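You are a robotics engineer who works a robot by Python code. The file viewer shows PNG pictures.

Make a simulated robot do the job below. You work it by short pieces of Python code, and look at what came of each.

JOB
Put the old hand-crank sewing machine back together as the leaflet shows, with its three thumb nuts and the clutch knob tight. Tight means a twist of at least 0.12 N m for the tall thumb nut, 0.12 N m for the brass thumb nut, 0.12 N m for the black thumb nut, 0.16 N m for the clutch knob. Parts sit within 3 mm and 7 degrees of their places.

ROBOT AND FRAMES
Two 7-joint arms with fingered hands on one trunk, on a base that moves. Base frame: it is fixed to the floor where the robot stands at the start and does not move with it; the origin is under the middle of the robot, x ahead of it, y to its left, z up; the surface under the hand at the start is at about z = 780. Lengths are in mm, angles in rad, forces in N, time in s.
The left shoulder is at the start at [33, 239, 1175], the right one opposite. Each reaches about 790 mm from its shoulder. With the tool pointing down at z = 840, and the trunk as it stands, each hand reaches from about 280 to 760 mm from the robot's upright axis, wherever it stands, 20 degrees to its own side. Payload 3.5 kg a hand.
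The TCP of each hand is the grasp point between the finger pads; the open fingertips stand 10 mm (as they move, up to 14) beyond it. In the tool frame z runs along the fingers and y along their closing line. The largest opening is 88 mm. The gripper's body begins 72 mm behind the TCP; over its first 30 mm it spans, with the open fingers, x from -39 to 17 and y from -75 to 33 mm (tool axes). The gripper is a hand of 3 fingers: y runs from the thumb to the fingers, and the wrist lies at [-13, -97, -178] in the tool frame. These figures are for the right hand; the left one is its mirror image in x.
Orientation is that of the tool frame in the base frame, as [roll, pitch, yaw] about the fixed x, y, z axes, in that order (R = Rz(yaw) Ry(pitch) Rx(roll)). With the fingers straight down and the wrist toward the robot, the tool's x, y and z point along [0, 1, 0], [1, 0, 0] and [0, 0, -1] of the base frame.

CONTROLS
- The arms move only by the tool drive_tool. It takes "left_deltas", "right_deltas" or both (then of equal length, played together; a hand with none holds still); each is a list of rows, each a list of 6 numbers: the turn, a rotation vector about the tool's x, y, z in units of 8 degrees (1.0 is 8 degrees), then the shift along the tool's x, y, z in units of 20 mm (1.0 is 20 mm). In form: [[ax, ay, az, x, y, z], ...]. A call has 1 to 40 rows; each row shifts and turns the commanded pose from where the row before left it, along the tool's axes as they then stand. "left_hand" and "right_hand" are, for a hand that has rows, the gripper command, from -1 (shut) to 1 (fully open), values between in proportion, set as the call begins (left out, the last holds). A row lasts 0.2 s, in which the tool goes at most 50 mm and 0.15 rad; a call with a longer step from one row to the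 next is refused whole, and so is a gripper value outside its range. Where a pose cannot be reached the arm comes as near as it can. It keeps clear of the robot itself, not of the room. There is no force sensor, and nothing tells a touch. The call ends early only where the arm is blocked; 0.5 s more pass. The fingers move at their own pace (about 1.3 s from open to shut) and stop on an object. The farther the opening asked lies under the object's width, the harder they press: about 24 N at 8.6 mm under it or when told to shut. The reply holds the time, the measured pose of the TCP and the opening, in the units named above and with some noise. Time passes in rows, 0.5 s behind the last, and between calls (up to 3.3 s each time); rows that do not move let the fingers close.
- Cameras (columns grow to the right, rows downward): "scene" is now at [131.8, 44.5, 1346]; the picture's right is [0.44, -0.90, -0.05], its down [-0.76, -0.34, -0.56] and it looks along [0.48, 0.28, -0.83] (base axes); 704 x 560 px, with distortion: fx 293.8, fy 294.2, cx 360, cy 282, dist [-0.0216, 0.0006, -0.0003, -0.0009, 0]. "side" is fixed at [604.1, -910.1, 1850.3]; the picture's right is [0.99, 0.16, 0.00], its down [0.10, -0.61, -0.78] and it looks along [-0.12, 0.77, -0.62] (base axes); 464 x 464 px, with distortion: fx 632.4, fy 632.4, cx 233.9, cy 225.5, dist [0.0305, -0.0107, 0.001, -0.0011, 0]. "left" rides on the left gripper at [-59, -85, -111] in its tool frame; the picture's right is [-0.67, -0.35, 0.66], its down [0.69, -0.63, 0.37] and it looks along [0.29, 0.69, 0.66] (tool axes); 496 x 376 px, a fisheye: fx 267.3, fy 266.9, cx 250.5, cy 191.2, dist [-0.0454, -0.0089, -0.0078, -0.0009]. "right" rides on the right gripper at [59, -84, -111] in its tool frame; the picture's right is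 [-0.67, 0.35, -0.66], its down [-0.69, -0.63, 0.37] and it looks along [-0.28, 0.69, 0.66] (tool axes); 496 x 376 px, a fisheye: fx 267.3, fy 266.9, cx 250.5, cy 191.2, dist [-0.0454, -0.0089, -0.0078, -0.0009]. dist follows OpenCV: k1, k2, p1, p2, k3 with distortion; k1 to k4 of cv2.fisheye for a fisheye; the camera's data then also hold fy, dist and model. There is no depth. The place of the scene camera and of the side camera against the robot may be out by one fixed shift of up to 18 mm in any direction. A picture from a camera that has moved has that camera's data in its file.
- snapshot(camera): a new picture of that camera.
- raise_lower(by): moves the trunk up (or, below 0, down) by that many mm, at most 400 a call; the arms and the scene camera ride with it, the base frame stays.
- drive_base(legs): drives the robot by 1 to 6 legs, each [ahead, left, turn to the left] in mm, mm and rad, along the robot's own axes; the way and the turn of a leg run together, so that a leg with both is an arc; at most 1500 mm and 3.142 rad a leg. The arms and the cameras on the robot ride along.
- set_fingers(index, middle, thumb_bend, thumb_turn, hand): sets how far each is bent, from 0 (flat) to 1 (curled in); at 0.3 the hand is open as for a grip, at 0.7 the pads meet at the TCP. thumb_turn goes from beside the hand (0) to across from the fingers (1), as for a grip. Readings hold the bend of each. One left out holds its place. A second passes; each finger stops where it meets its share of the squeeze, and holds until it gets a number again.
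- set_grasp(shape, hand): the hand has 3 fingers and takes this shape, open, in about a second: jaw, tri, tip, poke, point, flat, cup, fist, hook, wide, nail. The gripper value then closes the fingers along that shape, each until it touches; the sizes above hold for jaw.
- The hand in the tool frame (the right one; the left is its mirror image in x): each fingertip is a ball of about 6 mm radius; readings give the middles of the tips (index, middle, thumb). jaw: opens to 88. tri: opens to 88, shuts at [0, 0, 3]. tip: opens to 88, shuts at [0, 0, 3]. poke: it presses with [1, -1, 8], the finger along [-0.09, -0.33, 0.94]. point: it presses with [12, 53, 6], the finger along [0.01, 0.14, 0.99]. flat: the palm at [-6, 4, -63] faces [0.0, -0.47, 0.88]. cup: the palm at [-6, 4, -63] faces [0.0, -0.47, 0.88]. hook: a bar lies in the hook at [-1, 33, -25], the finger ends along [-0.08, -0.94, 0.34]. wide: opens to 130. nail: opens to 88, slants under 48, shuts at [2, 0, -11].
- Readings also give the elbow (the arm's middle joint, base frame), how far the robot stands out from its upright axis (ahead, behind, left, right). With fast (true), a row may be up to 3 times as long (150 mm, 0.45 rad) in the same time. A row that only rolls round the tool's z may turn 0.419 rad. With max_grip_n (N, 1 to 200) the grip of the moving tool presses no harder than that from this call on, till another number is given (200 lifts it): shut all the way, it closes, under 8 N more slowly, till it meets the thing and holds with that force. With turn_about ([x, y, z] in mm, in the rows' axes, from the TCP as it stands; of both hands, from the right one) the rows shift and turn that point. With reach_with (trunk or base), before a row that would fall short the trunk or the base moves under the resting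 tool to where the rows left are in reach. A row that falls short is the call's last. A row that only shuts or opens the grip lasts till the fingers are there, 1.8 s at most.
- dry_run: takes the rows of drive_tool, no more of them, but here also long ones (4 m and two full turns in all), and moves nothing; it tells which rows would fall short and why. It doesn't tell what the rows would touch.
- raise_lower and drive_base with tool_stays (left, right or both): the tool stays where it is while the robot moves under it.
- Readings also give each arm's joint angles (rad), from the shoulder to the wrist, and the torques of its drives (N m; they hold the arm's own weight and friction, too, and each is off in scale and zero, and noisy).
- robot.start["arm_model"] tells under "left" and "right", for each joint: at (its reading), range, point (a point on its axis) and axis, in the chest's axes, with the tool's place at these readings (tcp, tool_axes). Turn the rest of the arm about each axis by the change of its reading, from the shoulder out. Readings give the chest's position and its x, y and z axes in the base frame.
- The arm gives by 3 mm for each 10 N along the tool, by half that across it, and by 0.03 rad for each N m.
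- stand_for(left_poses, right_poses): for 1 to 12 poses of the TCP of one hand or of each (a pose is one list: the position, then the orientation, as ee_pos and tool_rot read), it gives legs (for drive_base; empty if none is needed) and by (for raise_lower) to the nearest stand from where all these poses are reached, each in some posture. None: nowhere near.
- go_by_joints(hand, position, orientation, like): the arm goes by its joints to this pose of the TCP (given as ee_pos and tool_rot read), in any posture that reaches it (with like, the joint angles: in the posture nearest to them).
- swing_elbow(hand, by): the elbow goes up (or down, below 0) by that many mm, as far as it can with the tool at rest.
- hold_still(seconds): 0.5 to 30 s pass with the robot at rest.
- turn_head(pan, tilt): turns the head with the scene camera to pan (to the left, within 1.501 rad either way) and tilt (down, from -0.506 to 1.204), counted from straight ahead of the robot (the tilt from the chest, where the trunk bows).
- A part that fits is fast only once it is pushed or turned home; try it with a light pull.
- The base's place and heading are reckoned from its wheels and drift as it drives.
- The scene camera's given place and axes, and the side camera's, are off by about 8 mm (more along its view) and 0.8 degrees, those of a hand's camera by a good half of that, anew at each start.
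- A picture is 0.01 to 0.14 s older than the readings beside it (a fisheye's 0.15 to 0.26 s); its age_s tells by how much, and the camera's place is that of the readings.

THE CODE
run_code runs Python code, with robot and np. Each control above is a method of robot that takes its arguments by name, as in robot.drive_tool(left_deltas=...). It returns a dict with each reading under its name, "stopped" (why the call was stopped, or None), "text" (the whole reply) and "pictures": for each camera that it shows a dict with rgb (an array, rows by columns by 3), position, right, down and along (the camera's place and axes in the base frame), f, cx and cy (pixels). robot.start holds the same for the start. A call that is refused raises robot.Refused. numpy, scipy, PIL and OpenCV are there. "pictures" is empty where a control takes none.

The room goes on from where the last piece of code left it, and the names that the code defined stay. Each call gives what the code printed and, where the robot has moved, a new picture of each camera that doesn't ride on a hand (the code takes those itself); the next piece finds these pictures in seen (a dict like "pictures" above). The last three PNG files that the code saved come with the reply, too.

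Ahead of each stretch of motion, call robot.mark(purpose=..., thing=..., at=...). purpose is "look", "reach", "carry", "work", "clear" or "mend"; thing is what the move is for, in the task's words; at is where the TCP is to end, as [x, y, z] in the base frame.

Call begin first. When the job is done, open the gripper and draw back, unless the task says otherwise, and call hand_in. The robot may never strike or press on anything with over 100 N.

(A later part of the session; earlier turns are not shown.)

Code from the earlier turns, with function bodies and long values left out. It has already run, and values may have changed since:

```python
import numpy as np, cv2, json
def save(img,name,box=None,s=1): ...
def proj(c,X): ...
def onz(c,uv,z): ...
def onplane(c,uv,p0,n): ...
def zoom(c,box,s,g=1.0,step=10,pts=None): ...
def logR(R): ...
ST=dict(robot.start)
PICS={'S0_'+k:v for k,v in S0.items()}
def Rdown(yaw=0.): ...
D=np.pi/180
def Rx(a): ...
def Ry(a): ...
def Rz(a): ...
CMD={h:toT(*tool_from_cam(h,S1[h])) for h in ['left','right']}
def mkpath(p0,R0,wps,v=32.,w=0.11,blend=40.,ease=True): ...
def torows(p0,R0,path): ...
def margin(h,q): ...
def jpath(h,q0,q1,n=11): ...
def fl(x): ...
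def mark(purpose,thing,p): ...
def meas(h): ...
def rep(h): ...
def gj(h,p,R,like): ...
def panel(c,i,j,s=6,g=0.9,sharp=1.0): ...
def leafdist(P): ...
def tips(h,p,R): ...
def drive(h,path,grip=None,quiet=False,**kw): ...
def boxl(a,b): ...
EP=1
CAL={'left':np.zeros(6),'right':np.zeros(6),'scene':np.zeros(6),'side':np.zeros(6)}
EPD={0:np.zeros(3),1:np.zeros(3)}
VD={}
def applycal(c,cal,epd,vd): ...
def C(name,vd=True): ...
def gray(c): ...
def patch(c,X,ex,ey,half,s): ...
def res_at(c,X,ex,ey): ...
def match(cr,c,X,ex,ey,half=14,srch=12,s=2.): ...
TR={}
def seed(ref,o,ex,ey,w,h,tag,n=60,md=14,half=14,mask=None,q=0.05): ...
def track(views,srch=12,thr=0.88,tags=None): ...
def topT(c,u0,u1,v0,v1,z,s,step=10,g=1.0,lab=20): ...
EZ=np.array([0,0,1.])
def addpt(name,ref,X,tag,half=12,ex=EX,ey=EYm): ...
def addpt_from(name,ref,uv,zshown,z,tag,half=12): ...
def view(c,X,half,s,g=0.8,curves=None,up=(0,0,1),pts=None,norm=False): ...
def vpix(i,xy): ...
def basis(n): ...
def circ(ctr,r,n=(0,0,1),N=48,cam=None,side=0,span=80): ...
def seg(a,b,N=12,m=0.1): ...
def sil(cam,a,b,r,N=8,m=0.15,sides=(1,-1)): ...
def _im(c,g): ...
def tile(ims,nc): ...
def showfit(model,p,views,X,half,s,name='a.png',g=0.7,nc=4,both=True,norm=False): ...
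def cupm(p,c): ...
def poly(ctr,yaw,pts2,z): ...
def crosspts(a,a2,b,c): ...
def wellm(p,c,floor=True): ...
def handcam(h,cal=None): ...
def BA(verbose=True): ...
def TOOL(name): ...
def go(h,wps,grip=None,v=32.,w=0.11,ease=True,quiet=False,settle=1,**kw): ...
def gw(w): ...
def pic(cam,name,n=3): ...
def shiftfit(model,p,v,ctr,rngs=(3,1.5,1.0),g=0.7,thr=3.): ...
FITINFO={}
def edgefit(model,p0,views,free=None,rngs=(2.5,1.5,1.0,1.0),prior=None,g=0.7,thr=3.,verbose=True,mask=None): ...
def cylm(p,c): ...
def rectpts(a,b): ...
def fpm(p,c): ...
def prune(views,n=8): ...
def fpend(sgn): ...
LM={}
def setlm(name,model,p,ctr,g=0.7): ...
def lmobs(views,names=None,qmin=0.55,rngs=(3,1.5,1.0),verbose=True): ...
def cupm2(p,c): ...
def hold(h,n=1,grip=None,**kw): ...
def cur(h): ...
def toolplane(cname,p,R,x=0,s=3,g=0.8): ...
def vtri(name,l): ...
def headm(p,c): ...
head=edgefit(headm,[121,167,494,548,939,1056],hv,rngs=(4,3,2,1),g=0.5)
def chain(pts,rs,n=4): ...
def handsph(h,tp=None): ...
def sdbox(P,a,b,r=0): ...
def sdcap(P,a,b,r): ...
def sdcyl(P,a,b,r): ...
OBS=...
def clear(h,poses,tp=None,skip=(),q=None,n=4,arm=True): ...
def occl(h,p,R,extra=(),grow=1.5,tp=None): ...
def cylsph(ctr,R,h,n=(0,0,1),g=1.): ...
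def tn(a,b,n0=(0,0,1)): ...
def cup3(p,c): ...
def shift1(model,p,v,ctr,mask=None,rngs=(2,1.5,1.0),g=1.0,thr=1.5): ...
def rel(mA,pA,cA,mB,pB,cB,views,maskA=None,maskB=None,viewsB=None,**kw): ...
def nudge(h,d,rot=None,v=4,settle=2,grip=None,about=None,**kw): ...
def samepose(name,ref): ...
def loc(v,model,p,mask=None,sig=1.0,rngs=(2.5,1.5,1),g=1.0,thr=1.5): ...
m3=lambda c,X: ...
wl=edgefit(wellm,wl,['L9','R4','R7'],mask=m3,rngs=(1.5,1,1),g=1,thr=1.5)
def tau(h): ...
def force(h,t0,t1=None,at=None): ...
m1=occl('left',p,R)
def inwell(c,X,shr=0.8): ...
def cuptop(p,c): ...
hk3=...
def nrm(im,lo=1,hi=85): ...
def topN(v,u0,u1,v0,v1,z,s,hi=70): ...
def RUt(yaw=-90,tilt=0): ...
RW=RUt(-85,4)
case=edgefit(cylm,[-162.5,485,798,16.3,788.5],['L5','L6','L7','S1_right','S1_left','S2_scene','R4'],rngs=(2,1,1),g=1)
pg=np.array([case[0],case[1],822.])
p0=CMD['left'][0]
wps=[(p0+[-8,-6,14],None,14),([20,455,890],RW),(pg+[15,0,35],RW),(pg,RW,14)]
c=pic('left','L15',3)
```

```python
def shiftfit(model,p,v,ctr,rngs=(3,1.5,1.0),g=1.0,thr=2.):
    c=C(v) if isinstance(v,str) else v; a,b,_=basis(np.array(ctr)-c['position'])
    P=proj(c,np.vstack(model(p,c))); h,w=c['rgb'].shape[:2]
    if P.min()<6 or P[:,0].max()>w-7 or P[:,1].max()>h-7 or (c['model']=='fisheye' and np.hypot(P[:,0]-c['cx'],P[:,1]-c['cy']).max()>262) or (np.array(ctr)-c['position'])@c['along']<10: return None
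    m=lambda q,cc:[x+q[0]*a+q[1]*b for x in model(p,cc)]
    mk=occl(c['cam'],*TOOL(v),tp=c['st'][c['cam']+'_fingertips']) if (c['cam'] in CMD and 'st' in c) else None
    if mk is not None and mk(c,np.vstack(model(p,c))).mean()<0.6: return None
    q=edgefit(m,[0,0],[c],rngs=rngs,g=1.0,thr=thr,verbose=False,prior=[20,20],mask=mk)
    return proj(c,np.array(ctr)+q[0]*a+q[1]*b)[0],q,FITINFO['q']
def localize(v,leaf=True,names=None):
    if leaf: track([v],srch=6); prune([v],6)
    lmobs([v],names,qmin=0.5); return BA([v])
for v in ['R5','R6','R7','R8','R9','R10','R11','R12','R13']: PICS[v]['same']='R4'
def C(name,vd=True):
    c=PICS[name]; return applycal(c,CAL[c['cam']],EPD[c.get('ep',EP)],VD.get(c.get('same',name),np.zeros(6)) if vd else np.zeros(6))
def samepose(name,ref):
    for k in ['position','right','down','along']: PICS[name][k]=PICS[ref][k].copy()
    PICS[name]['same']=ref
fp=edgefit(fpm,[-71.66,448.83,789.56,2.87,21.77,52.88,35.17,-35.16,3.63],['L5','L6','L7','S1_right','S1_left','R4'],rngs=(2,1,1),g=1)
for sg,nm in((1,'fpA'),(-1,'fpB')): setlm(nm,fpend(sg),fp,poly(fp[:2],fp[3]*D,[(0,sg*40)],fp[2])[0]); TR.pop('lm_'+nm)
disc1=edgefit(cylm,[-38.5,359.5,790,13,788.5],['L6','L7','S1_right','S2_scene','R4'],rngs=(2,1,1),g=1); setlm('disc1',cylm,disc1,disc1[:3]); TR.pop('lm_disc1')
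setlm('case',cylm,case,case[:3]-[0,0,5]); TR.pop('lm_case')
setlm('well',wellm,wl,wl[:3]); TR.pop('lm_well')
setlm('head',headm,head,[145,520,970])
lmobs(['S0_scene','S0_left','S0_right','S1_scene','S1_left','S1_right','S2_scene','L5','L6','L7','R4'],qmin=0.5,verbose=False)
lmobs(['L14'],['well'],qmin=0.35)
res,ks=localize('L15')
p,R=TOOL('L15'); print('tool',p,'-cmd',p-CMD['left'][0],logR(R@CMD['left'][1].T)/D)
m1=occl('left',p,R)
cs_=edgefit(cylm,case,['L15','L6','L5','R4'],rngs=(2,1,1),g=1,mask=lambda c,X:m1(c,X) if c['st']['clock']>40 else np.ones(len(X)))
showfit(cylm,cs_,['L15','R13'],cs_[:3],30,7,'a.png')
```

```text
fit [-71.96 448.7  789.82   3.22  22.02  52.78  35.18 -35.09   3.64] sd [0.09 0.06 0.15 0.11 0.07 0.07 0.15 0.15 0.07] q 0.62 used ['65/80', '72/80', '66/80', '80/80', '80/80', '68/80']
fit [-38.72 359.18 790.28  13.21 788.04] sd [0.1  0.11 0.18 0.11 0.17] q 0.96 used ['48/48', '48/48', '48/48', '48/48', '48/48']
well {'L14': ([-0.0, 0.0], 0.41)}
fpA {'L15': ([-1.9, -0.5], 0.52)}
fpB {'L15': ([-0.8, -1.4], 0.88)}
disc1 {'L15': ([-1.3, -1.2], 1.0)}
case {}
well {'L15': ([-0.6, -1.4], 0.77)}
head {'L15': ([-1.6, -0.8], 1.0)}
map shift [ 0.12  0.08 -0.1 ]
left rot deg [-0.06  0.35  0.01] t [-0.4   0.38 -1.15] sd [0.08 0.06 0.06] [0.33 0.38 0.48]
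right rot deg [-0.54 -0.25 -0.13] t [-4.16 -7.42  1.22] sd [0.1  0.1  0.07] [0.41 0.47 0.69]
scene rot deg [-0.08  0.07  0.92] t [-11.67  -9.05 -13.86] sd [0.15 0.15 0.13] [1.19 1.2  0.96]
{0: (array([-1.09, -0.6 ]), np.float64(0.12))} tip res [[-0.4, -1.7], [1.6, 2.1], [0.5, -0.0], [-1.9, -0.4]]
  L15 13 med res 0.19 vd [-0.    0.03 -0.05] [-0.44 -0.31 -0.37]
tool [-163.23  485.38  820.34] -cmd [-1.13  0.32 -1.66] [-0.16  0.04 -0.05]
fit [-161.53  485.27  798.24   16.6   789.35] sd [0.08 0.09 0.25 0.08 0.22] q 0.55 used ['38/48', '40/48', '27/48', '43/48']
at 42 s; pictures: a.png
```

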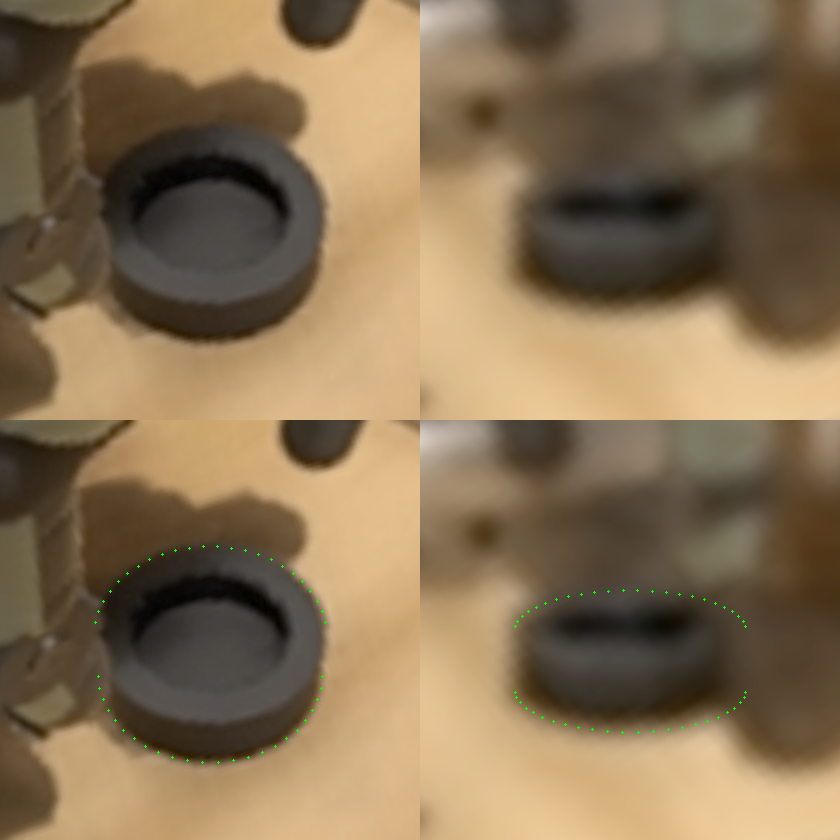

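```python
def tipmid(h):
    t=np.array(ST[h+'_fingertips']); return (t[0]+t[2])/2 if ST[h+'_shape'] in('tip','nail') and t[1][2]<-20 else ((t[0]+t[1])/2+t[2])/2
def bias(v): return TOOL(v)[0]-PICS[v]['cmd'][0]
R=CMD['left'][1]
pg=np.array([cs_[0],cs_[1],796.2])-R@np.array([0,-0.2,2.9])-bias('L15'); print(pg)
t0=tau('left')
r=go('left',[(pg,R)],v=10,settle=0)
r=hold('left',1,grip=-1,max_grip_n=8); print(ST['left_fingertips'],force('left',t0))
ph=np.array([145.8,460.0,868.])-R@np.array([0,-0.2,2.9])-np.array([-0.2,-1,-2.7])
wps=[(pg+[0,0,20],R,10),([-100,475,870],R),([60,452,882],R),(ph+[-15,-3,10],R,20),(ph,R,10),(ph-[0,0,12],R,6)]
clear('left',mkpath(*CMD['left'],wps),skip=['tray','table','bed'])
mark('carry','bobbin case',ph-[0,0,20])
r=go('left',wps,settle=2)
c=pic('left','L16',3); cr=pic('right','R14',3); samepose('R14','R4')
save(tile([view(v,[144,460,848],45,7,0.5) for v in ['R14','L16']],2),'a.png')
```

```text
[-160.18  484.76  800.75]
left t 43.3 pos [-160.54  484.68  799.5 ] err [-0.36 -0.07 -1.25] rot err deg [-0.1  -0.04 -0.02] w 42.6 q [0.942, 1.197, -1.251, 1.58, 2.274, -0.869, -1.084] elb [-382.  250. 1109.] chest z 1173.4
left t 44.7 pos [-160.51  484.78  799.5 ] err [-0.32  0.02 -1.25] rot err deg [-0.1  -0.04 -0.02] w 28.9 q [0.942, 1.197, -1.251, 1.58, 2.274, -0.869, -1.084] elb [-382.  250. 1109.] chest z 1173.4
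[[0.1, 19.1, 3.8], [6.5, -2.8, -44.0], [0.6, -21.1, 2.4]] [0.12 0.19 0.1 ]
clear: [('head', (4.6, 'palm', 16)), ('wheel', (16.4, 'thumb', 0)), ('wood', (18.8, 'index', 18)), ('nbar', (21.3, 'palm', 18))] | IK fail [] q end [ 1.39  0.62 -1.49  1.68  1.57 -0.75  0.06] mg 0.58
left t 49.6 pos [145.2  459.45 861.8 ] err [-1.02 -1.36  0.21] rot err deg [-0.1  -0.04 -0.02] w 28.6 q [1.382, 0.621, -1.477, 1.695, 1.557, -0.766, 0.07] elb [-217.  368. 1124.] chest z 1175.0
at 50 s; pictures: scene, side, a.png
```

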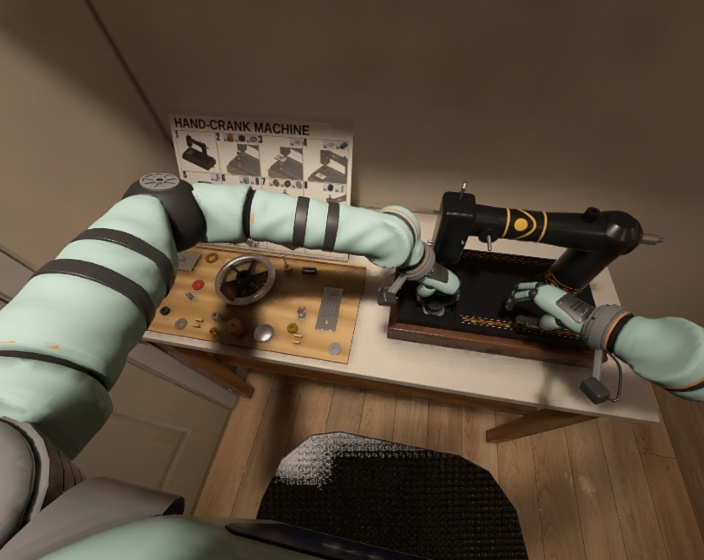

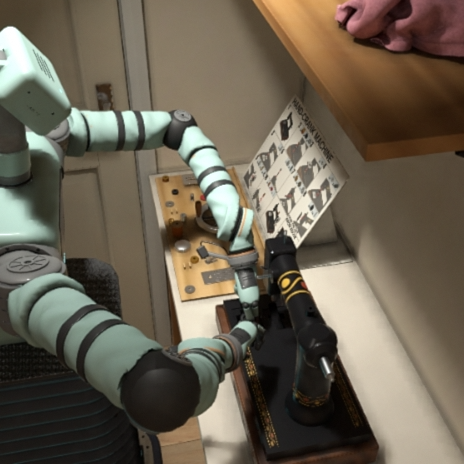

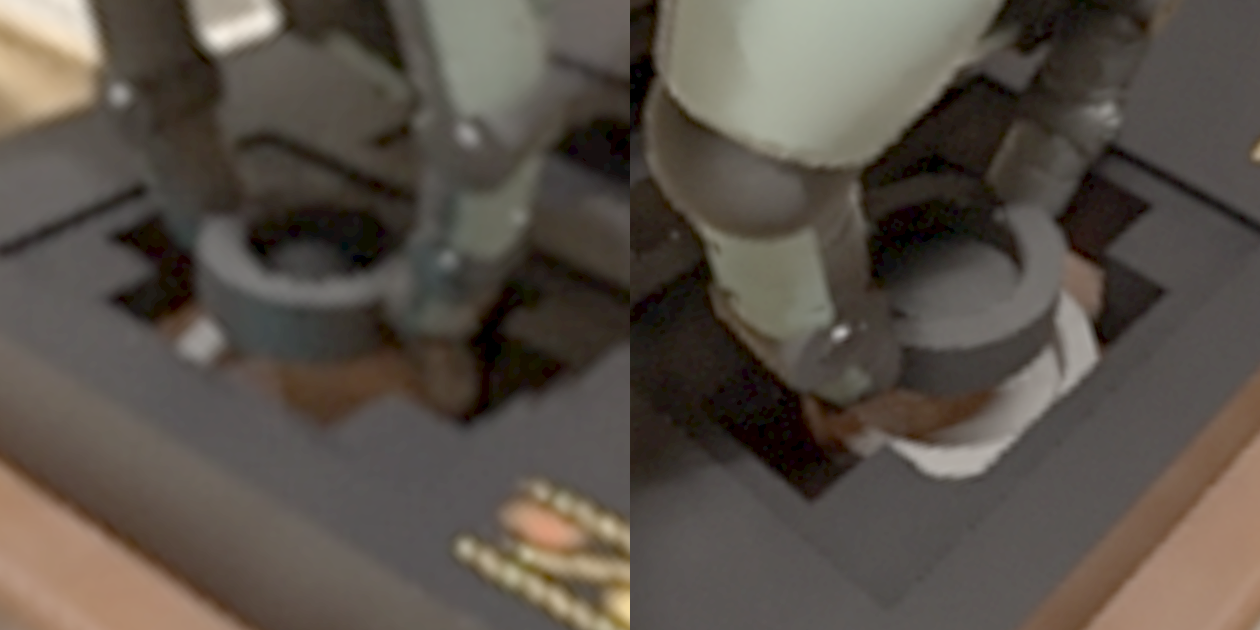

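```python
def ovl(items,views,X,half=45,s=7,g=0.5,name='a.png'):
    ims=[]
    for v in views:
        c=C(v); cu=[]
        for md,pp,mm in items: cu+=[x[mm(c,x)>0] if mm else x for x in md(pp,c)]
        ims.append(view(c,X,half,s,g,curves=cu))
    save(tile(ims,len(views) if len(views)<4 else 2),name)
p,R=TOOL('L16'); m1=occl('left',p,R); m2=occl('left',p,R,[cylsph([145.5,460,854],16.5,9)])
loc('L16',wellm,wl,m2); p,R=TOOL('L16'); print(bias('L16'))
ca=edgefit(cup3,[145.5,460,858.5,0,0,16.4,11.3,9],['L16','R14'],mask=m1,rngs=(2.5,1.5,1),g=1,thr=1.2); print('in tool',R.T@(ca[:3]-p),'offset',hk3[:3]-ca[:3])
ovl([(cup3,ca,m1),(wellm,wl,m2),(cuptop,hk3,lambda c,X:m2(c,X)*inwell(c,X))],['R14','L16'],[144,460,848])
```

```text
loc L16 [1.29 0.17 0.01] q 0.45
[-0.54 -0.84 -0.98]
fit [144.9  460.21 860.44   0.3    0.64  16.41  11.04   9.68] sd [0.11 0.23 0.17 0.76 0.48 0.22 0.22 0.24] q 0.54 used ['52/96', '73/96']
in tool [ 0.29 -0.76  0.19] offset [  0.89  -0.21 -20.69]
at 50 s; pictures: a.png
```

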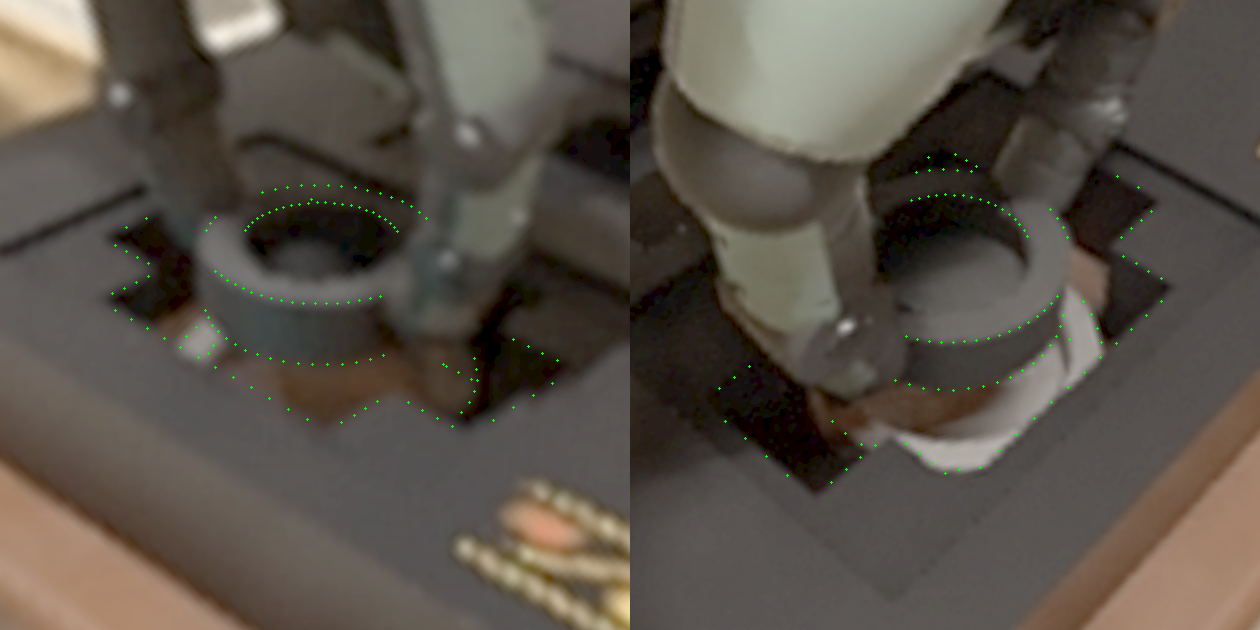

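```python
def guard(h,dirv,dist,step=1.5,thr=2.5,t0=None,verbose=True):
    dirv=np.array(dirv,float); dirv/=np.linalg.norm(dirv); t0=tau(h) if t0 is None else t0; s=0
    while s<dist-1e-6:
        st=min(step,dist-s); s+=st
        r=nudge(h,dirv*st,v=max(step,1)*1.01,settle=0,quiet=True); F=force(h,t0)
        if verbose: print('  s %.1f'%s,'cmd',CMD[h][0],'err',(cur(h)[0]+meas(h)[0])/2-CMD[h][0],'F',F)
        if -F@dirv>thr or r['stopped']: return True
    return False
p,R=CMD['left']
r=go('left',[(p+[0.9,-0.2,-3],R,3),(p+[0.9,-0.2,-9.5],R,4)],ease=False,settle=0); t0=tau('left')
hit=guard('left',[0,0,-1],5.4,1.8,2.0,t0)
c=pic('left','L17',3); cr=pic('right','R15',3); samepose('R15','R4')
p,R=TOOL('L17'); m1=occl('left',p,R); m2=occl('left',p,R,[cylsph([145.8,460,842],16.5,9)]); loc('L17',wellm,wl,m2); p,R=TOOL('L17')
mw=lambda c,X:m1(c,X)*inwell(c,X)
ca2=edgefit(cup3,np.r_[p+R@np.array([0.29,-0.76,0.19]),ca[3:]],['L17','R15'],free=[0,1,2,3,4],mask=mw,rngs=(1.5,1),g=1,thr=1.2); print('in tool',R.T@(ca2[:3]-p),'offset',hk3[:3]-ca2[:3])
ovl([(cup3,ca2,mw)],['R15','L17'],[144,460,848])
```

```text
left t 50.7 pos [145.64 459.5  852.1 ] err [-1.47 -1.12  0.01] rot err deg [-0.1  -0.04 -0.02] w 28.5 q [1.367, 0.607, -1.482, 1.676, 1.541, -0.757, 0.059] elb [-216.  368. 1115.] chest z 1175.0
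  s 1.8 cmd [147.12 460.62 850.29] err [-0.65 -1.27 -0.92] F [-0.67 -0.49  0.89]
  s 3.6 cmd [147.12 460.62 848.49] err [-1.3  -1.62  0.96] F [ 0.37 -0.07  2.52]
loc L17 [ 0.54  0.67 -0.62] q 0.39
fit [145.05 459.87 848.44   0.5    1.64  16.41  11.04   9.68] sd [0.12 0.14 0.15 0.65 0.56] q 0.39 used ['38/96', '47/96']
in tool [ 0.62 -0.95  0.18] offset [ 0.74  0.12 -8.69]
at 52 s; pictures: scene, side, a.png
```

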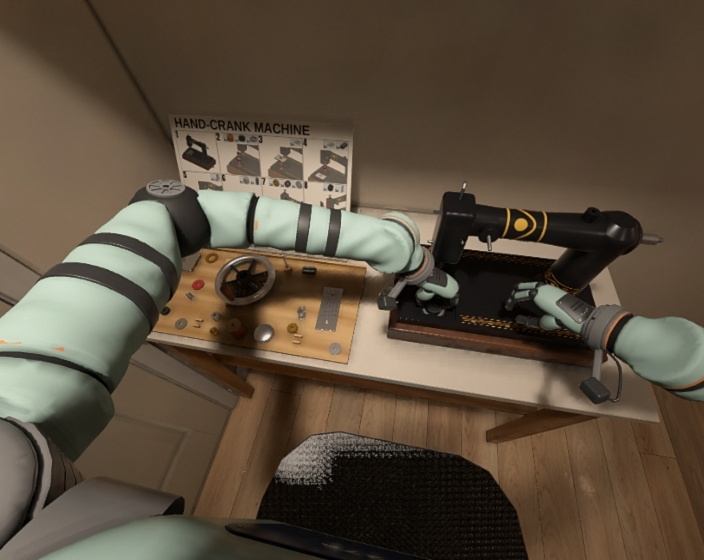

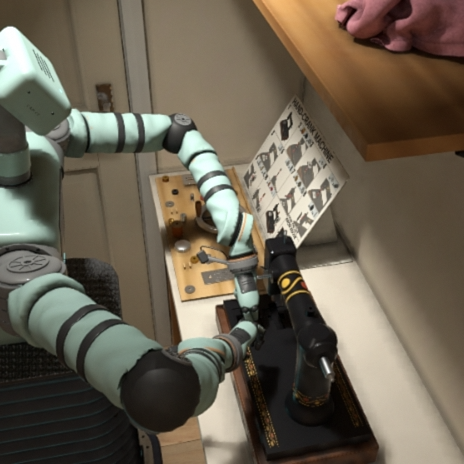

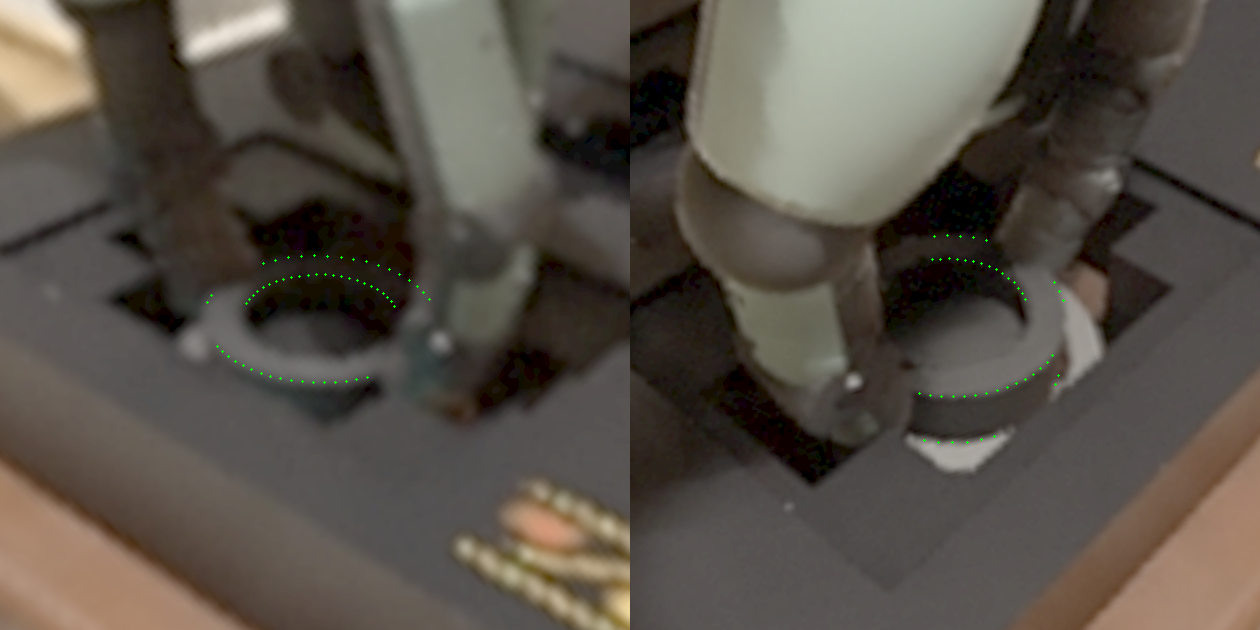

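```python
r=nudge('left',[0.9,0.1,-0.3],v=2,settle=0); print(force('left',t0))
mark('clear','bobbin case',[146,460,868])
r=hold('left',2,grip=gw(36)); print(ST['left_fingertips'],force('left',t0))
p,R=CMD['left']
r=go('left',[(p+[0,0,4],R,2),(p+[0,0,20],R,8)],ease=False,settle=1)
c=pic('left','L18',4); cr=pic('right','R16',3); samepose('R16','R4')
p,R=TOOL('L18'); m1=occl('left',p,R); loc('L18',wellm,wl,m1); p,R=TOOL('L18')
mw=lambda c,X:m1(c,X)*inwell(c,X)
ca3=edgefit(cuptop,[145.8,460,844.5,0,0,16.4,11.04],['L18','R16'],free=[0,1,2,3,4],mask=mw,rngs=(2.5,1.5,1),g=1,thr=1.2)
ovl([(cuptop,ca3,mw)],['R16','L18'],[144,460,848])
```

```text
left t 52.2 pos [147.43 460.   850.6 ] err [-0.58 -0.71  2.41] rot err deg [-0.09 -0.16 -0.03] w 28.1 q [1.36, 0.602, -1.482, 1.67, 1.534, -0.752, 0.056] elb [-212.  369. 1114.] chest z 1175.1
[ 0.15 -0.11  2.76]
left t 53.9 pos [147.5  459.34 848.  ] err [-0.51 -1.38 -0.19] rot err deg [-0.1  -0.04 -0.02] w 36.5 q [1.36, 0.6, -1.484, 1.669, 1.532, -0.752, 0.058] elb [-213.  367. 1111.] chest z 1175.0
[[0.9, 23.4, 2.0], [6.6, -4.1, -41.6], [1.1, -25.4, 4.0]] [ 0.81  0.13 -1.18]
left t 55.2 pos [147.09 459.38 869.6 ] err [-0.92 -1.33  1.41] rot err deg [-0.1  -0.04 -0.02] w 36.8 q [1.396, 0.623, -1.471, 1.702, 1.566, -0.78, 0.082] elb [-215.  375. 1127.] chest z 1175.0
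loc L18 [ 0.13  0.28 -2.24] q 0.38
fit [145.54 459.77 843.86   1.98  -0.19  16.4   11.04] sd [0.11 0.14 0.15 0.82 0.57] q 0.44 used ['43/72', '47/72']
at 55 s; pictures: scene, side, a.png
```

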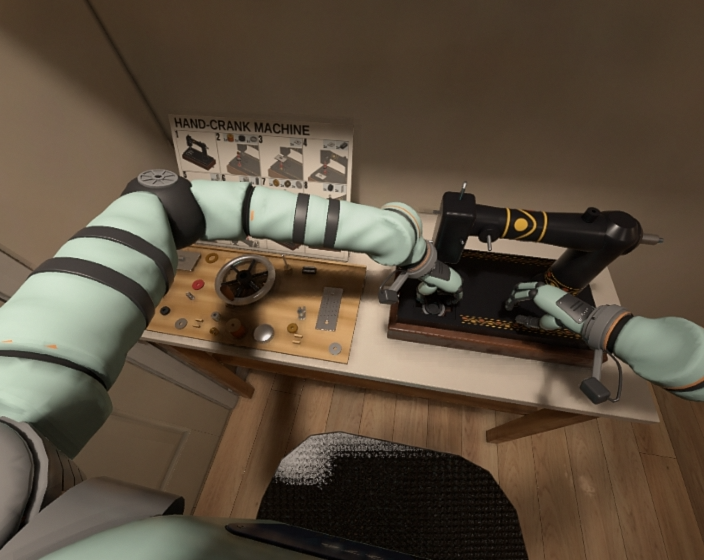

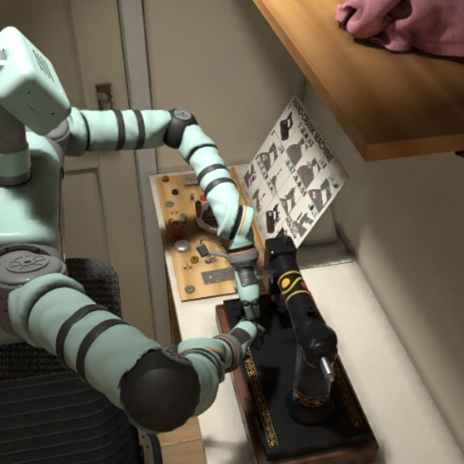

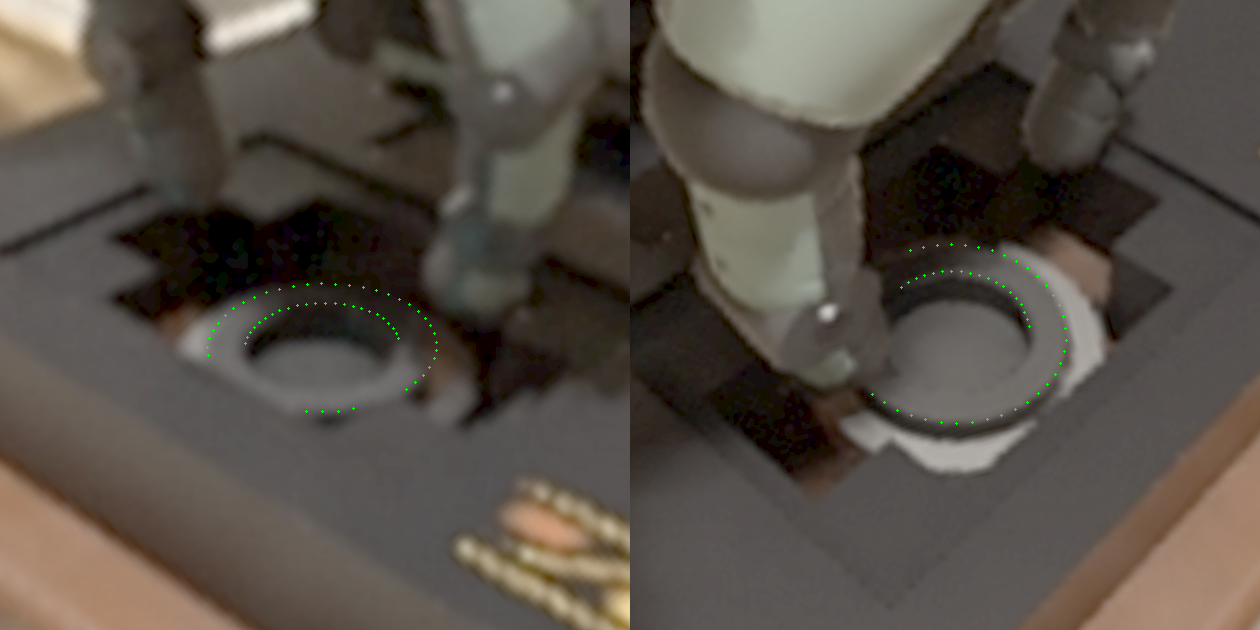

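```python
del LM['case']
track(['S0_side','S3_side'],srch=22,thr=0.85); PICS['S3_side']['ep']=1
print({v:sum(v in t['obs'] for t in TR.values()) for v in['S0_side','S3_side']})
# the side camera is fixed in the room: same correction for both epochs
for t in TR.values(): t['obs'].pop('S3_side',None)
res,ks=BA(False); lmobs(['S0_side'],['fpA','fpB','disc1','well','head'],qmin=0.5); res,ks=BA(['S0_side']); print(CAL['side'])
PICS['S3_side']['ep']=0; samepose('S3_side','S0_side')
c=pic('side','S4_side',2); c['ep']=0; samepose('S4_side','S0_side'); pic('scene','S4_scene',2)
sdv=C('S4_side')
print('door floor',onz(sdv,[(135,348),(155,346),(160,346),(172,345)],0))
print('wall at table',onz(sdv,[(190,168),(230,164)],783))
for u in(-570,-520): print('handle',onplane(sdv,[(105,115),(68,118),(104,84)],[u,0,0],[1,0,0]))
bob=edgefit(cylm,[-512,357,800,10,788.5],['S1_left','S2_scene','S0_scene','S0_side'],rngs=(4,2,1,1),g=1)
showfit(cylm,bob,['S1_left','S0_scene','S0_side'],bob[:3],30,6,'a.png')
save(np.hstack([topT('S1_left',-600,-380,280,620,788.5,2.6),topT('S0_side',-600,-380,280,620,788.5,2.6)]),'b.png')
```

```text
{'S0_side': 33, 'S3_side': 33}
fpA {'S0_side': ([-0.0, 1.0], 0.86)}
fpB {'S0_side': ([-0.9, -0.5], 0.74)}
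disc1 {'S0_side': ([-0.4, -0.5], 0.94)}
well {'S0_side': ([0.8, -0.3], 0.81)}
head {'S0_side': ([1.9, -1.3], 0.72)}
map shift [-0.02 -0.04 -0.01]
left rot deg [-0.07  0.35 -0.  ] t [-0.41  0.39 -1.2 ] sd [0.08 0.06 0.06] [0.33 0.37 0.48]
right rot deg [-0.53 -0.26 -0.14] t [-4.13 -7.4   1.22] sd [0.1  0.09 0.07] [0.41 0.47 0.68]
scene rot deg [-0.09  0.07  0.91] t [-11.62  -9.14 -13.96] sd [0.15 0.15 0.13] [1.19 1.2  0.96]
{0: (array([-1.18, -0.63]), np.float64(0.11))} tip res [[-0.4, -1.7], [1.6, 2.2], [0.5, -0.0], [-1.9, -0.4]]
  S0_side 38 med res 0.13 vd [ 0. -0. -0.] [-0.02 -0.01 -0.01]
[ -0.     0.01   0.   -13.7   -5.16  14.19]
door floor [[-578.38  203.13   -0.  ]
 [-572.65  277.72    0.  ]
 [-568.78  296.17    0.  ]
 [-564.36  341.12    0.  ]]
wall at table [[-566.94  441.91  783.  ]
 [-564.4   565.89  783.  ]]
handle [[-570.    211.62  987.16]
 [-570.    111.24  988.56]
 [-570.    220.49 1079.89]]
handle [[-520.    212.42 1013.72]
 [-520.    115.15 1015.08]
 [-520.    221.02 1103.58]]
fit [-506.21  359.03  801.14   10.    790.92] sd [0.5  0.24 0.7  0.26 0.69] q 0.94 used ['48/48', '48/48', '48/48', '48/48']
at 55 s; pictures: a.png, b.png
```

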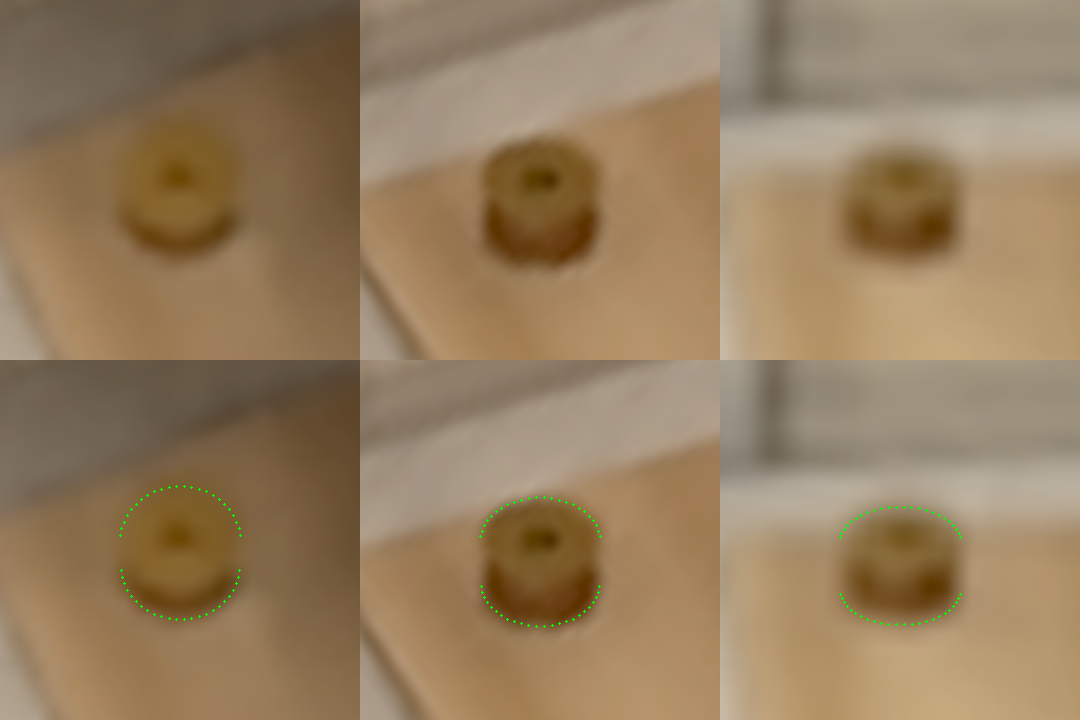

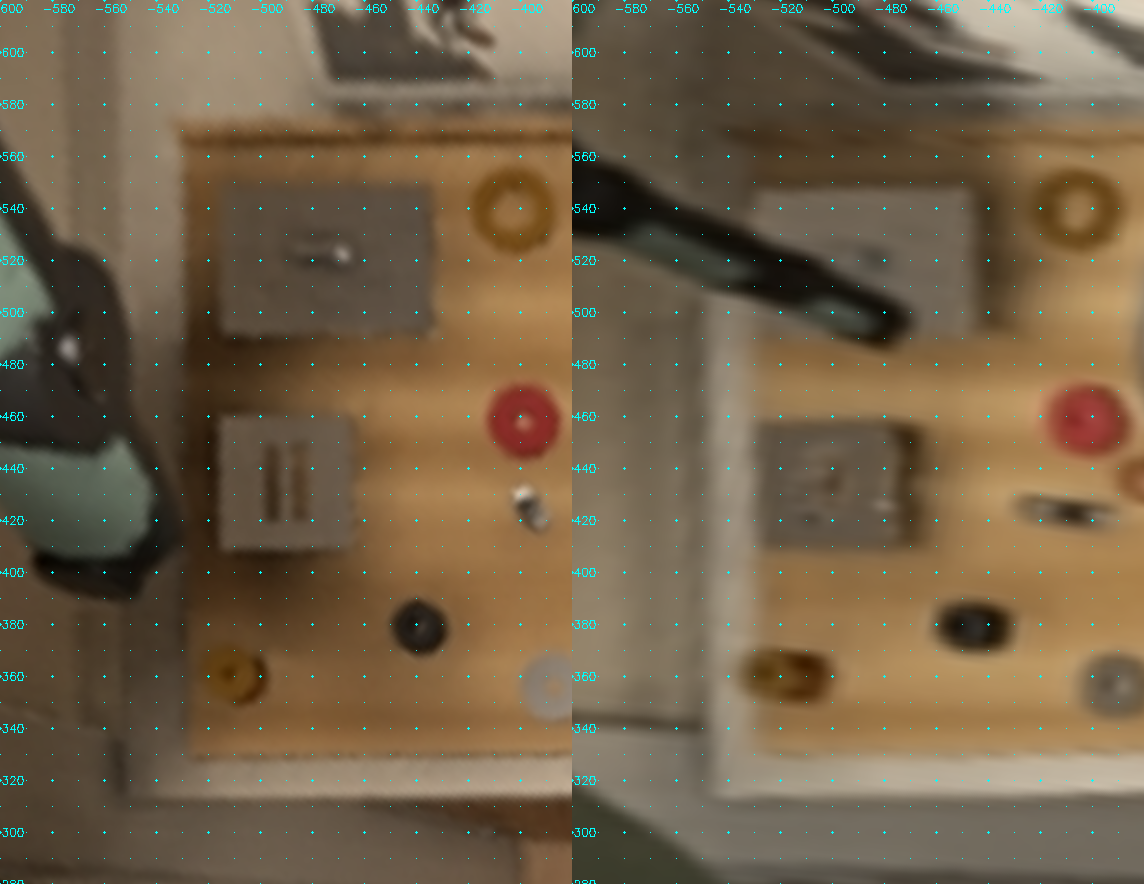

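```python
OBS['wallL']=lambda P:P[:,0]+564
OBS['casing']=lambda P:sdbox(P,[-600,285,0],[-551,345,2000])
OBS['handle']=lambda P:sdcap(P,[-520,110,1014],[-520,215,1014],14)
OBS['pspring']=lambda P:sdcap(P,[-395,421,790],[-395,421,812],5)
tp=[[0.2,18,3.5],[6.9,-3.6,-40],[0,-18,2.5]]
for yaw in(-85,-70,-55,-40,-20):
    for tl in (0,6):
        print(yaw,tl,end=' '); clear('left',[(np.array([145.6,460,z]),RUt(yaw,tl)) for z in(875,852)],tp=tp,skip=['bed','wood'],n=2)
for yaw in(10,25,40):
    R=RUt(yaw,0); p0=CMD['left'][0]
    wps=[(p0+[-8,-6,14],None,14),([20,440,900],RUt(-70,3)),([-300,420,930],RUt(-10,0)),([-490,362,860],R),([-506,359,802],R)]
    clear('left',mkpath(*CMD['left'],wps),tp=tp,skip=['tray','table','head','bed','nbar'])
```

```text
-85 0 clear: [('head', (-0.6, 'palm', 0)), ('nbar', (15.8, 'palm', 1))] | IK fail [] q end [ 1.36  0.6  -1.47  1.62  1.69 -0.77 -0.05] mg 0.85
-85 6 clear: [('head', (8.7, 'palm', 1)), ('nbar', (24.3, 'palm', 1))] | IK fail [] q end [ 1.36  0.61 -1.49  1.7   1.46 -0.75  0.1 ] mg 0.78
-70 0 clear: [('head', (3.9, 'palm', 0)), ('nbar', (17.6, 'palm', 1))] | IK fail [] q end [ 1.36  0.62 -1.5   1.72  1.32 -0.77  0.51] mg 0.75
-70 6 clear: [('head', (11.1, 'palm', 0)), ('nbar', (25.5, 'palm', 1))] | IK fail [] q end [ 1.36  0.61 -1.51  1.78  1.14 -0.84  0.65] mg 0.70
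-55 0 clear: [('head', (0.2, 'middle', 0)), ('nbar', (16.0, 'palm', 1))] | IK fail [] q end [ 1.32  0.6  -1.47  1.8   1.07 -0.95  1.01] mg 0.68
-55 6 clear: [('head', (5.8, 'middle', 0)), ('nbar', (23.3, 'palm', 1))] | IK fail [] q end [ 1.32  0.58 -1.48  1.83  0.99 -1.06  1.09] mg 0.64
-40 0 clear: [('head', (-3.1, 'middle', 0)), ('nbar', (11.2, 'middle', 0))] | IK fail [] q end [ 1.28  0.56 -1.43  1.84  0.97 -1.2   1.4 ] mg 0.63
-40 6 clear: [('head', (0.9, 'middle', 0)), ('nbar', (14.6, 'middle', 0))] | IK fail [] q end [ 1.3   0.52 -1.45  1.85  0.95 -1.33  1.45] mg 0.63
-20 0 clear: [('head', (-4.4, 'middle', 0)), ('nbar', (2.4, 'middle', 0))] | IK fail [] q end [ 1.23  0.47 -1.38  1.84  0.98 -1.57  1.85] mg 0.63
-20 6 clear: [('head', (-2.5, 'middle', 0)), ('nbar', (4.4, 'middle', 0))] | IK fail [] q end [ 1.27  0.42 -1.41  1.81  1.03 -1.69  1.88] mg 0.66
clear: [('handle', (-19.3, 'forearm', 25)), ('casing', (3.9, 'flange', 25)), ('wallL', (14.0, 'wrist', 25)), ('wood', (28.7, 'index', 0))] | IK fail [22] q end [ 0.78  1.78 -1.73  1.59  1.45  0.15  0.39] mg 0.23
clear: [('handle', (-0.0, 'forearm', 25)), ('casing', (16.3, 'palm', 25)), ('wallL', (25.2, 'middle', 25)), ('wood', (28.7, 'index', 0))] | IK fail [] q end [ 0.72  1.79 -1.64  1.68 -0.07 -0.25  2.32] mg 0.23
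clear: [('casing', (17.4, 'palm', 26)), ('wallL', (18.7, 'middle', 26)), ('handle', (22.1, 'forearm', 26)), ('wood', (28.7, 'index', 0))] | IK fail [] q end [ 0.77  1.78 -1.64  1.75  0.38 -0.49  2.22] mg 0.23
at 55 s; pictures: none, as the robot has not moved
```

```python
RB=RUt(45,6); p0=CMD['left'][0]
pg=np.array([-503.,359,832])
wps=[(p0+[-8,-6,14],None,14),([20,440,905],RUt(-60,5)),([-330,410,930],RUt(40,6)),([-475,365,870],RB),(pg,RB,16)]
path=mkpath(*CMD['left'],wps)
clear('left',path+[(np.array([-506,359,802.]),RB)],tp=tp,skip=['tray','table','head','bed','nbar'])
print(len(path),robot.dry_run(left_deltas=torows(*CMD['left'],path))['text'])
mark('reach','bobbin',[-506,359,802])
r=go('left',wps,grip=gw(31))
c=pic('left','L19',4)
save(zoom(c,(0,0,496,376),2.4,0.7,0),'a.png')
```

```text
clear: [('wallL', (19.4, 'middle', 32)), ('casing', (24.3, 'palm', 32)), ('wood', (28.6, 'index', 0)), ('pinlo', (28.9, 'palm', 0))] | IK fail [] q end [ 0.73  1.75 -1.55  1.78  0.64 -0.73  2.11] mg 0.09
32 every row is in reach
left fingertips at the last pose, as now bent (base frame): [[168.0, 620.0, 829.0], [156.0, 596.0, 872.0], [149.0, 575.0, 829.0]]
left t 62.6 pos [-501.94  360.11  830.9 ] err [ 1.06  1.11 -1.1 ] rot err deg [-0.28  0.15 -0.35] w 31.8 q [0.696, 1.833, -1.443, 1.861, 0.752, -0.771, 2.019] elb [-434.  112. 1236.] chest z 1176.6
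at 63 s; pictures: scene, side, a.png
```

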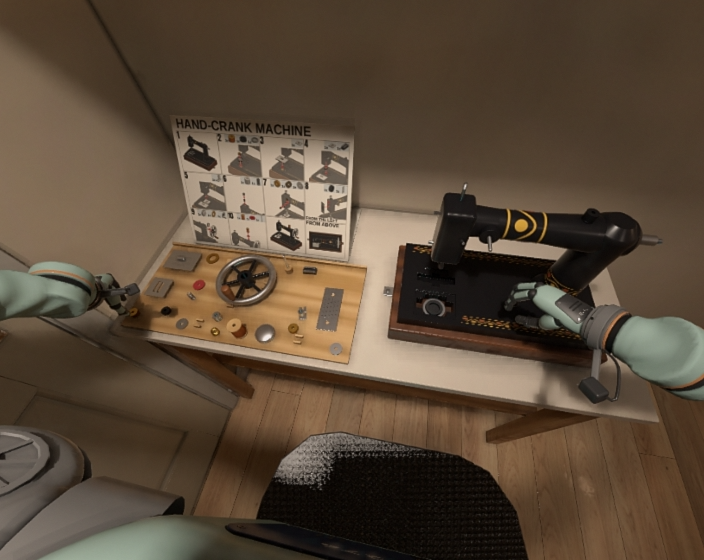

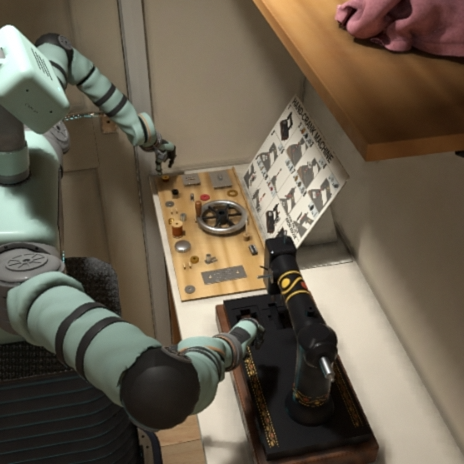

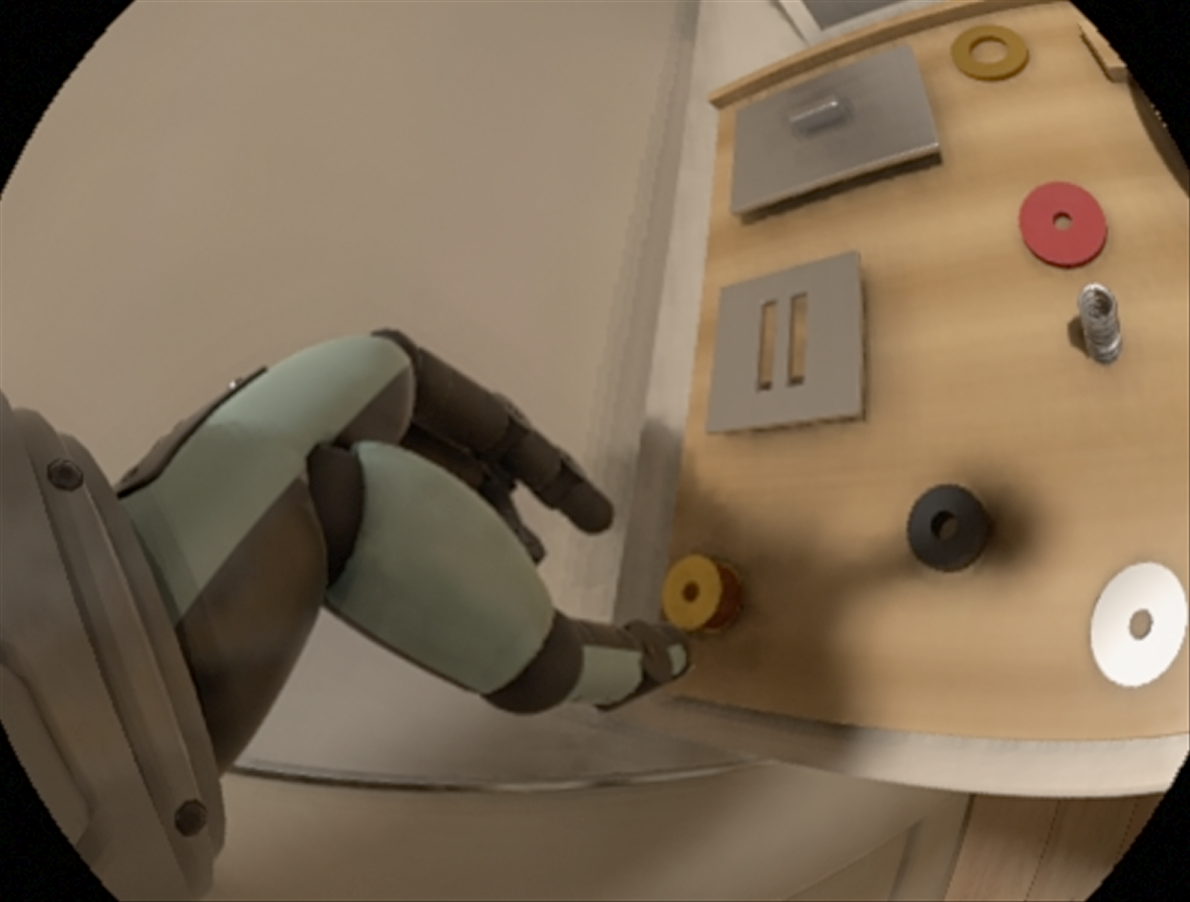

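```python
def ringm(p,c):
    u,v,zt,R,zb,r=p[:6]; return [circ([u,v,zt],R,cam=c,side=-1,span=85),circ([u,v,zb],R,cam=c,side=1,span=85),circ([u,v,zt],r,cam=c,side=1,N=24,span=70)]
far=['S1_left','S0_left','S2_scene','S0_scene','S0_side']
felt=edgefit(cylm,[-399,458,791,14,788.5],['L19','L1']+far,rngs=(4,2,1,1),g=1)
wash=edgefit(cylm,[-402,539,790.5,16,788.5],['L19','L1']+far,rngs=(4,2,1,1),g=1)
disc2=edgefit(cylm,[-386,356,790.3,13,788.5],['L19','S1_left','S2_scene','S0_scene','S0_side'],rngs=(4,2,1,1),g=1)
bnut=edgefit(cylm,[-438,377,797,10,788.5],['L19']+far,rngs=(4,2,1,1),g=1)
for n_,p_ in dict(felt=felt,wash=wash,disc2=disc2,bnut=bnut).items(): setlm(n_,cylm,p_,[p_[0],p_[1],(p_[2]+p_[4])/2])
lmobs(['L19','L1']+far,['felt','wash','disc2','bnut'],qmin=0.6)
res,ks=BA(['L19','L1'])
p,R=TOOL('L19'); m1=occl('left',p,R); print(bias('L19'))
mm=lambda c,X:m1(c,X) if c.get('st',{}).get('clock',0)>60 else np.ones(len(X))
bob=edgefit(cylm,bob,['L19','S1_left','S2_scene','S0_scene','S0_side'],rngs=(3,2,1,1),g=1,mask=mm)
def cyl3(p,c):
    u,v,z,a,b,R,h=p[:7]; n=Rx(a*D)@Ry(b*D)@EZ; T_=np.array([u,v,z])
    return [circ(T_,R,n),circ(T_-n*h,R,n,cam=c,side=1,span=80)]
b3=edgefit(cyl3,[bob[0],bob[1],bob[2],0,0,10,12],['L19'],free=[0,1,5,6],rngs=(2,1,1),g=1,mask=m1,thr=1.5)
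ovl([(cyl3,b3,mm)],['L19','S0_scene'],bob[:3],25,9,0.7)
```

```text
fit [-397.81  457.    792.56   13.8   789.84] sd [0.07 0.1  0.23 0.09 0.29] q 0.99 used ['48/48', '48/48', '48/48', '48/48', '47/48', '48/48', '48/48']
fit [-402.    537.77  791.82   16.05  789.68] sd [0.1  0.14 0.22 0.1  0.24] q 0.87 used ['48/48', '48/48', '48/48', '48/48', '26/48', '48/48', '48/48']
fit [-386.13  356.06  792.51   12.96  789.71] sd [0.08 0.07 0.33 0.06 0.4 ] q 0.88 used ['48/48', '47/48', '43/48', '48/48', '48/48']
fit [-436.62  377.94  797.82    9.64  791.48] sd [0.17 0.11 0.42 0.12 0.46] q 0.87 used ['42/48', '48/48', '48/48', '48/48', '48/48', '48/48']
felt {'L19': ([0.0, -0.1], 0.98), 'L1': ([0.0, 0.1], 1.0), 'S1_left': ([-0.3, 0.2], 1.0), 'S0_left': ([-0.4, 0.2], 1.0), 'S2_scene': ([0.0, 0.4], 1.0), 'S0_scene': ([0.1, 0.3], 1.0), 'S0_side': ([0.8, 0.1], 1.0)}
wash {'L19': ([0.1, 0.1], 1.0), 'L1': ([-0.0, 0.1], 0.94), 'S1_left': ([0.1, -0.1], 1.0), 'S0_left': ([-0.2, 0.1], 1.0), 'S0_scene': ([0.1, -0.2], 1.0), 'S0_side': ([0.8, -0.3], 1.0)}
disc2 {'S1_left': ([-0.3, 0.5], 0.85), 'S0_left': ([-1.0, 1.1], 0.94), 'S2_scene': ([-0.9, 0.3], 0.88), 'S0_scene': ([-0.4, 0.3], 1.0), 'S0_side': ([-0.4, -0.4], 1.0)}
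bnut {'L19': ([0.1, -0.2], 0.85), 'S1_left': ([-0.3, 0.6], 1.0), 'S0_left': ([-0.6, 0.6], 1.0), 'S2_scene': ([-0.8, 0.5], 0.98), 'S0_scene': ([-0.4, 0.1], 1.0), 'S0_side': ([0.1, -0.1], 1.0)}
map shift [ 0.18  0.31 -0.16]
left rot deg [-0.    0.36  0.01] t [-0.46  0.64 -0.93] sd [0.07 0.06 0.05] [0.32 0.32 0.39]
right rot deg [-0.57 -0.22 -0.13] t [-4.26 -7.51  1.19] sd [0.09 0.09 0.06] [0.39 0.46 0.67]
scene rot deg [-0.1   0.13  0.95] t [-12.17  -9.35 -13.97] sd [0.14 0.14 0.13] [1.11 1.14 0.93]
{0: (array([-1.18, -0.57]), np.float64(0.12))} tip res [[-0.4, -1.6], [1.4, 2.1], [0.5, -0.0], [-2.0, -0.4]]
  L19 3 med res 0.06 vd [-0.    0.01 -0.  ] [-0.09 -0.15  0.12]
  L1 73 med res 0.07 vd [-0.01 -0.05  0.08] [-0.57  1.83 -1.  ]
[-1.22  0.75 -0.52]
fit [-506.86  359.8   800.5     9.91  789.98] sd [0.49 0.17 0.67 0.22 0.65] q 0.82 used ['34/48', '48/48', '48/48', '48/48', '48/48']
fit [-506.54  359.72  800.5     0.      0.     10.22   12.2 ] sd [0.1  0.1  0.08 0.45] q 0.75 used ['58/72']
at 63 s; pictures: a.png
```

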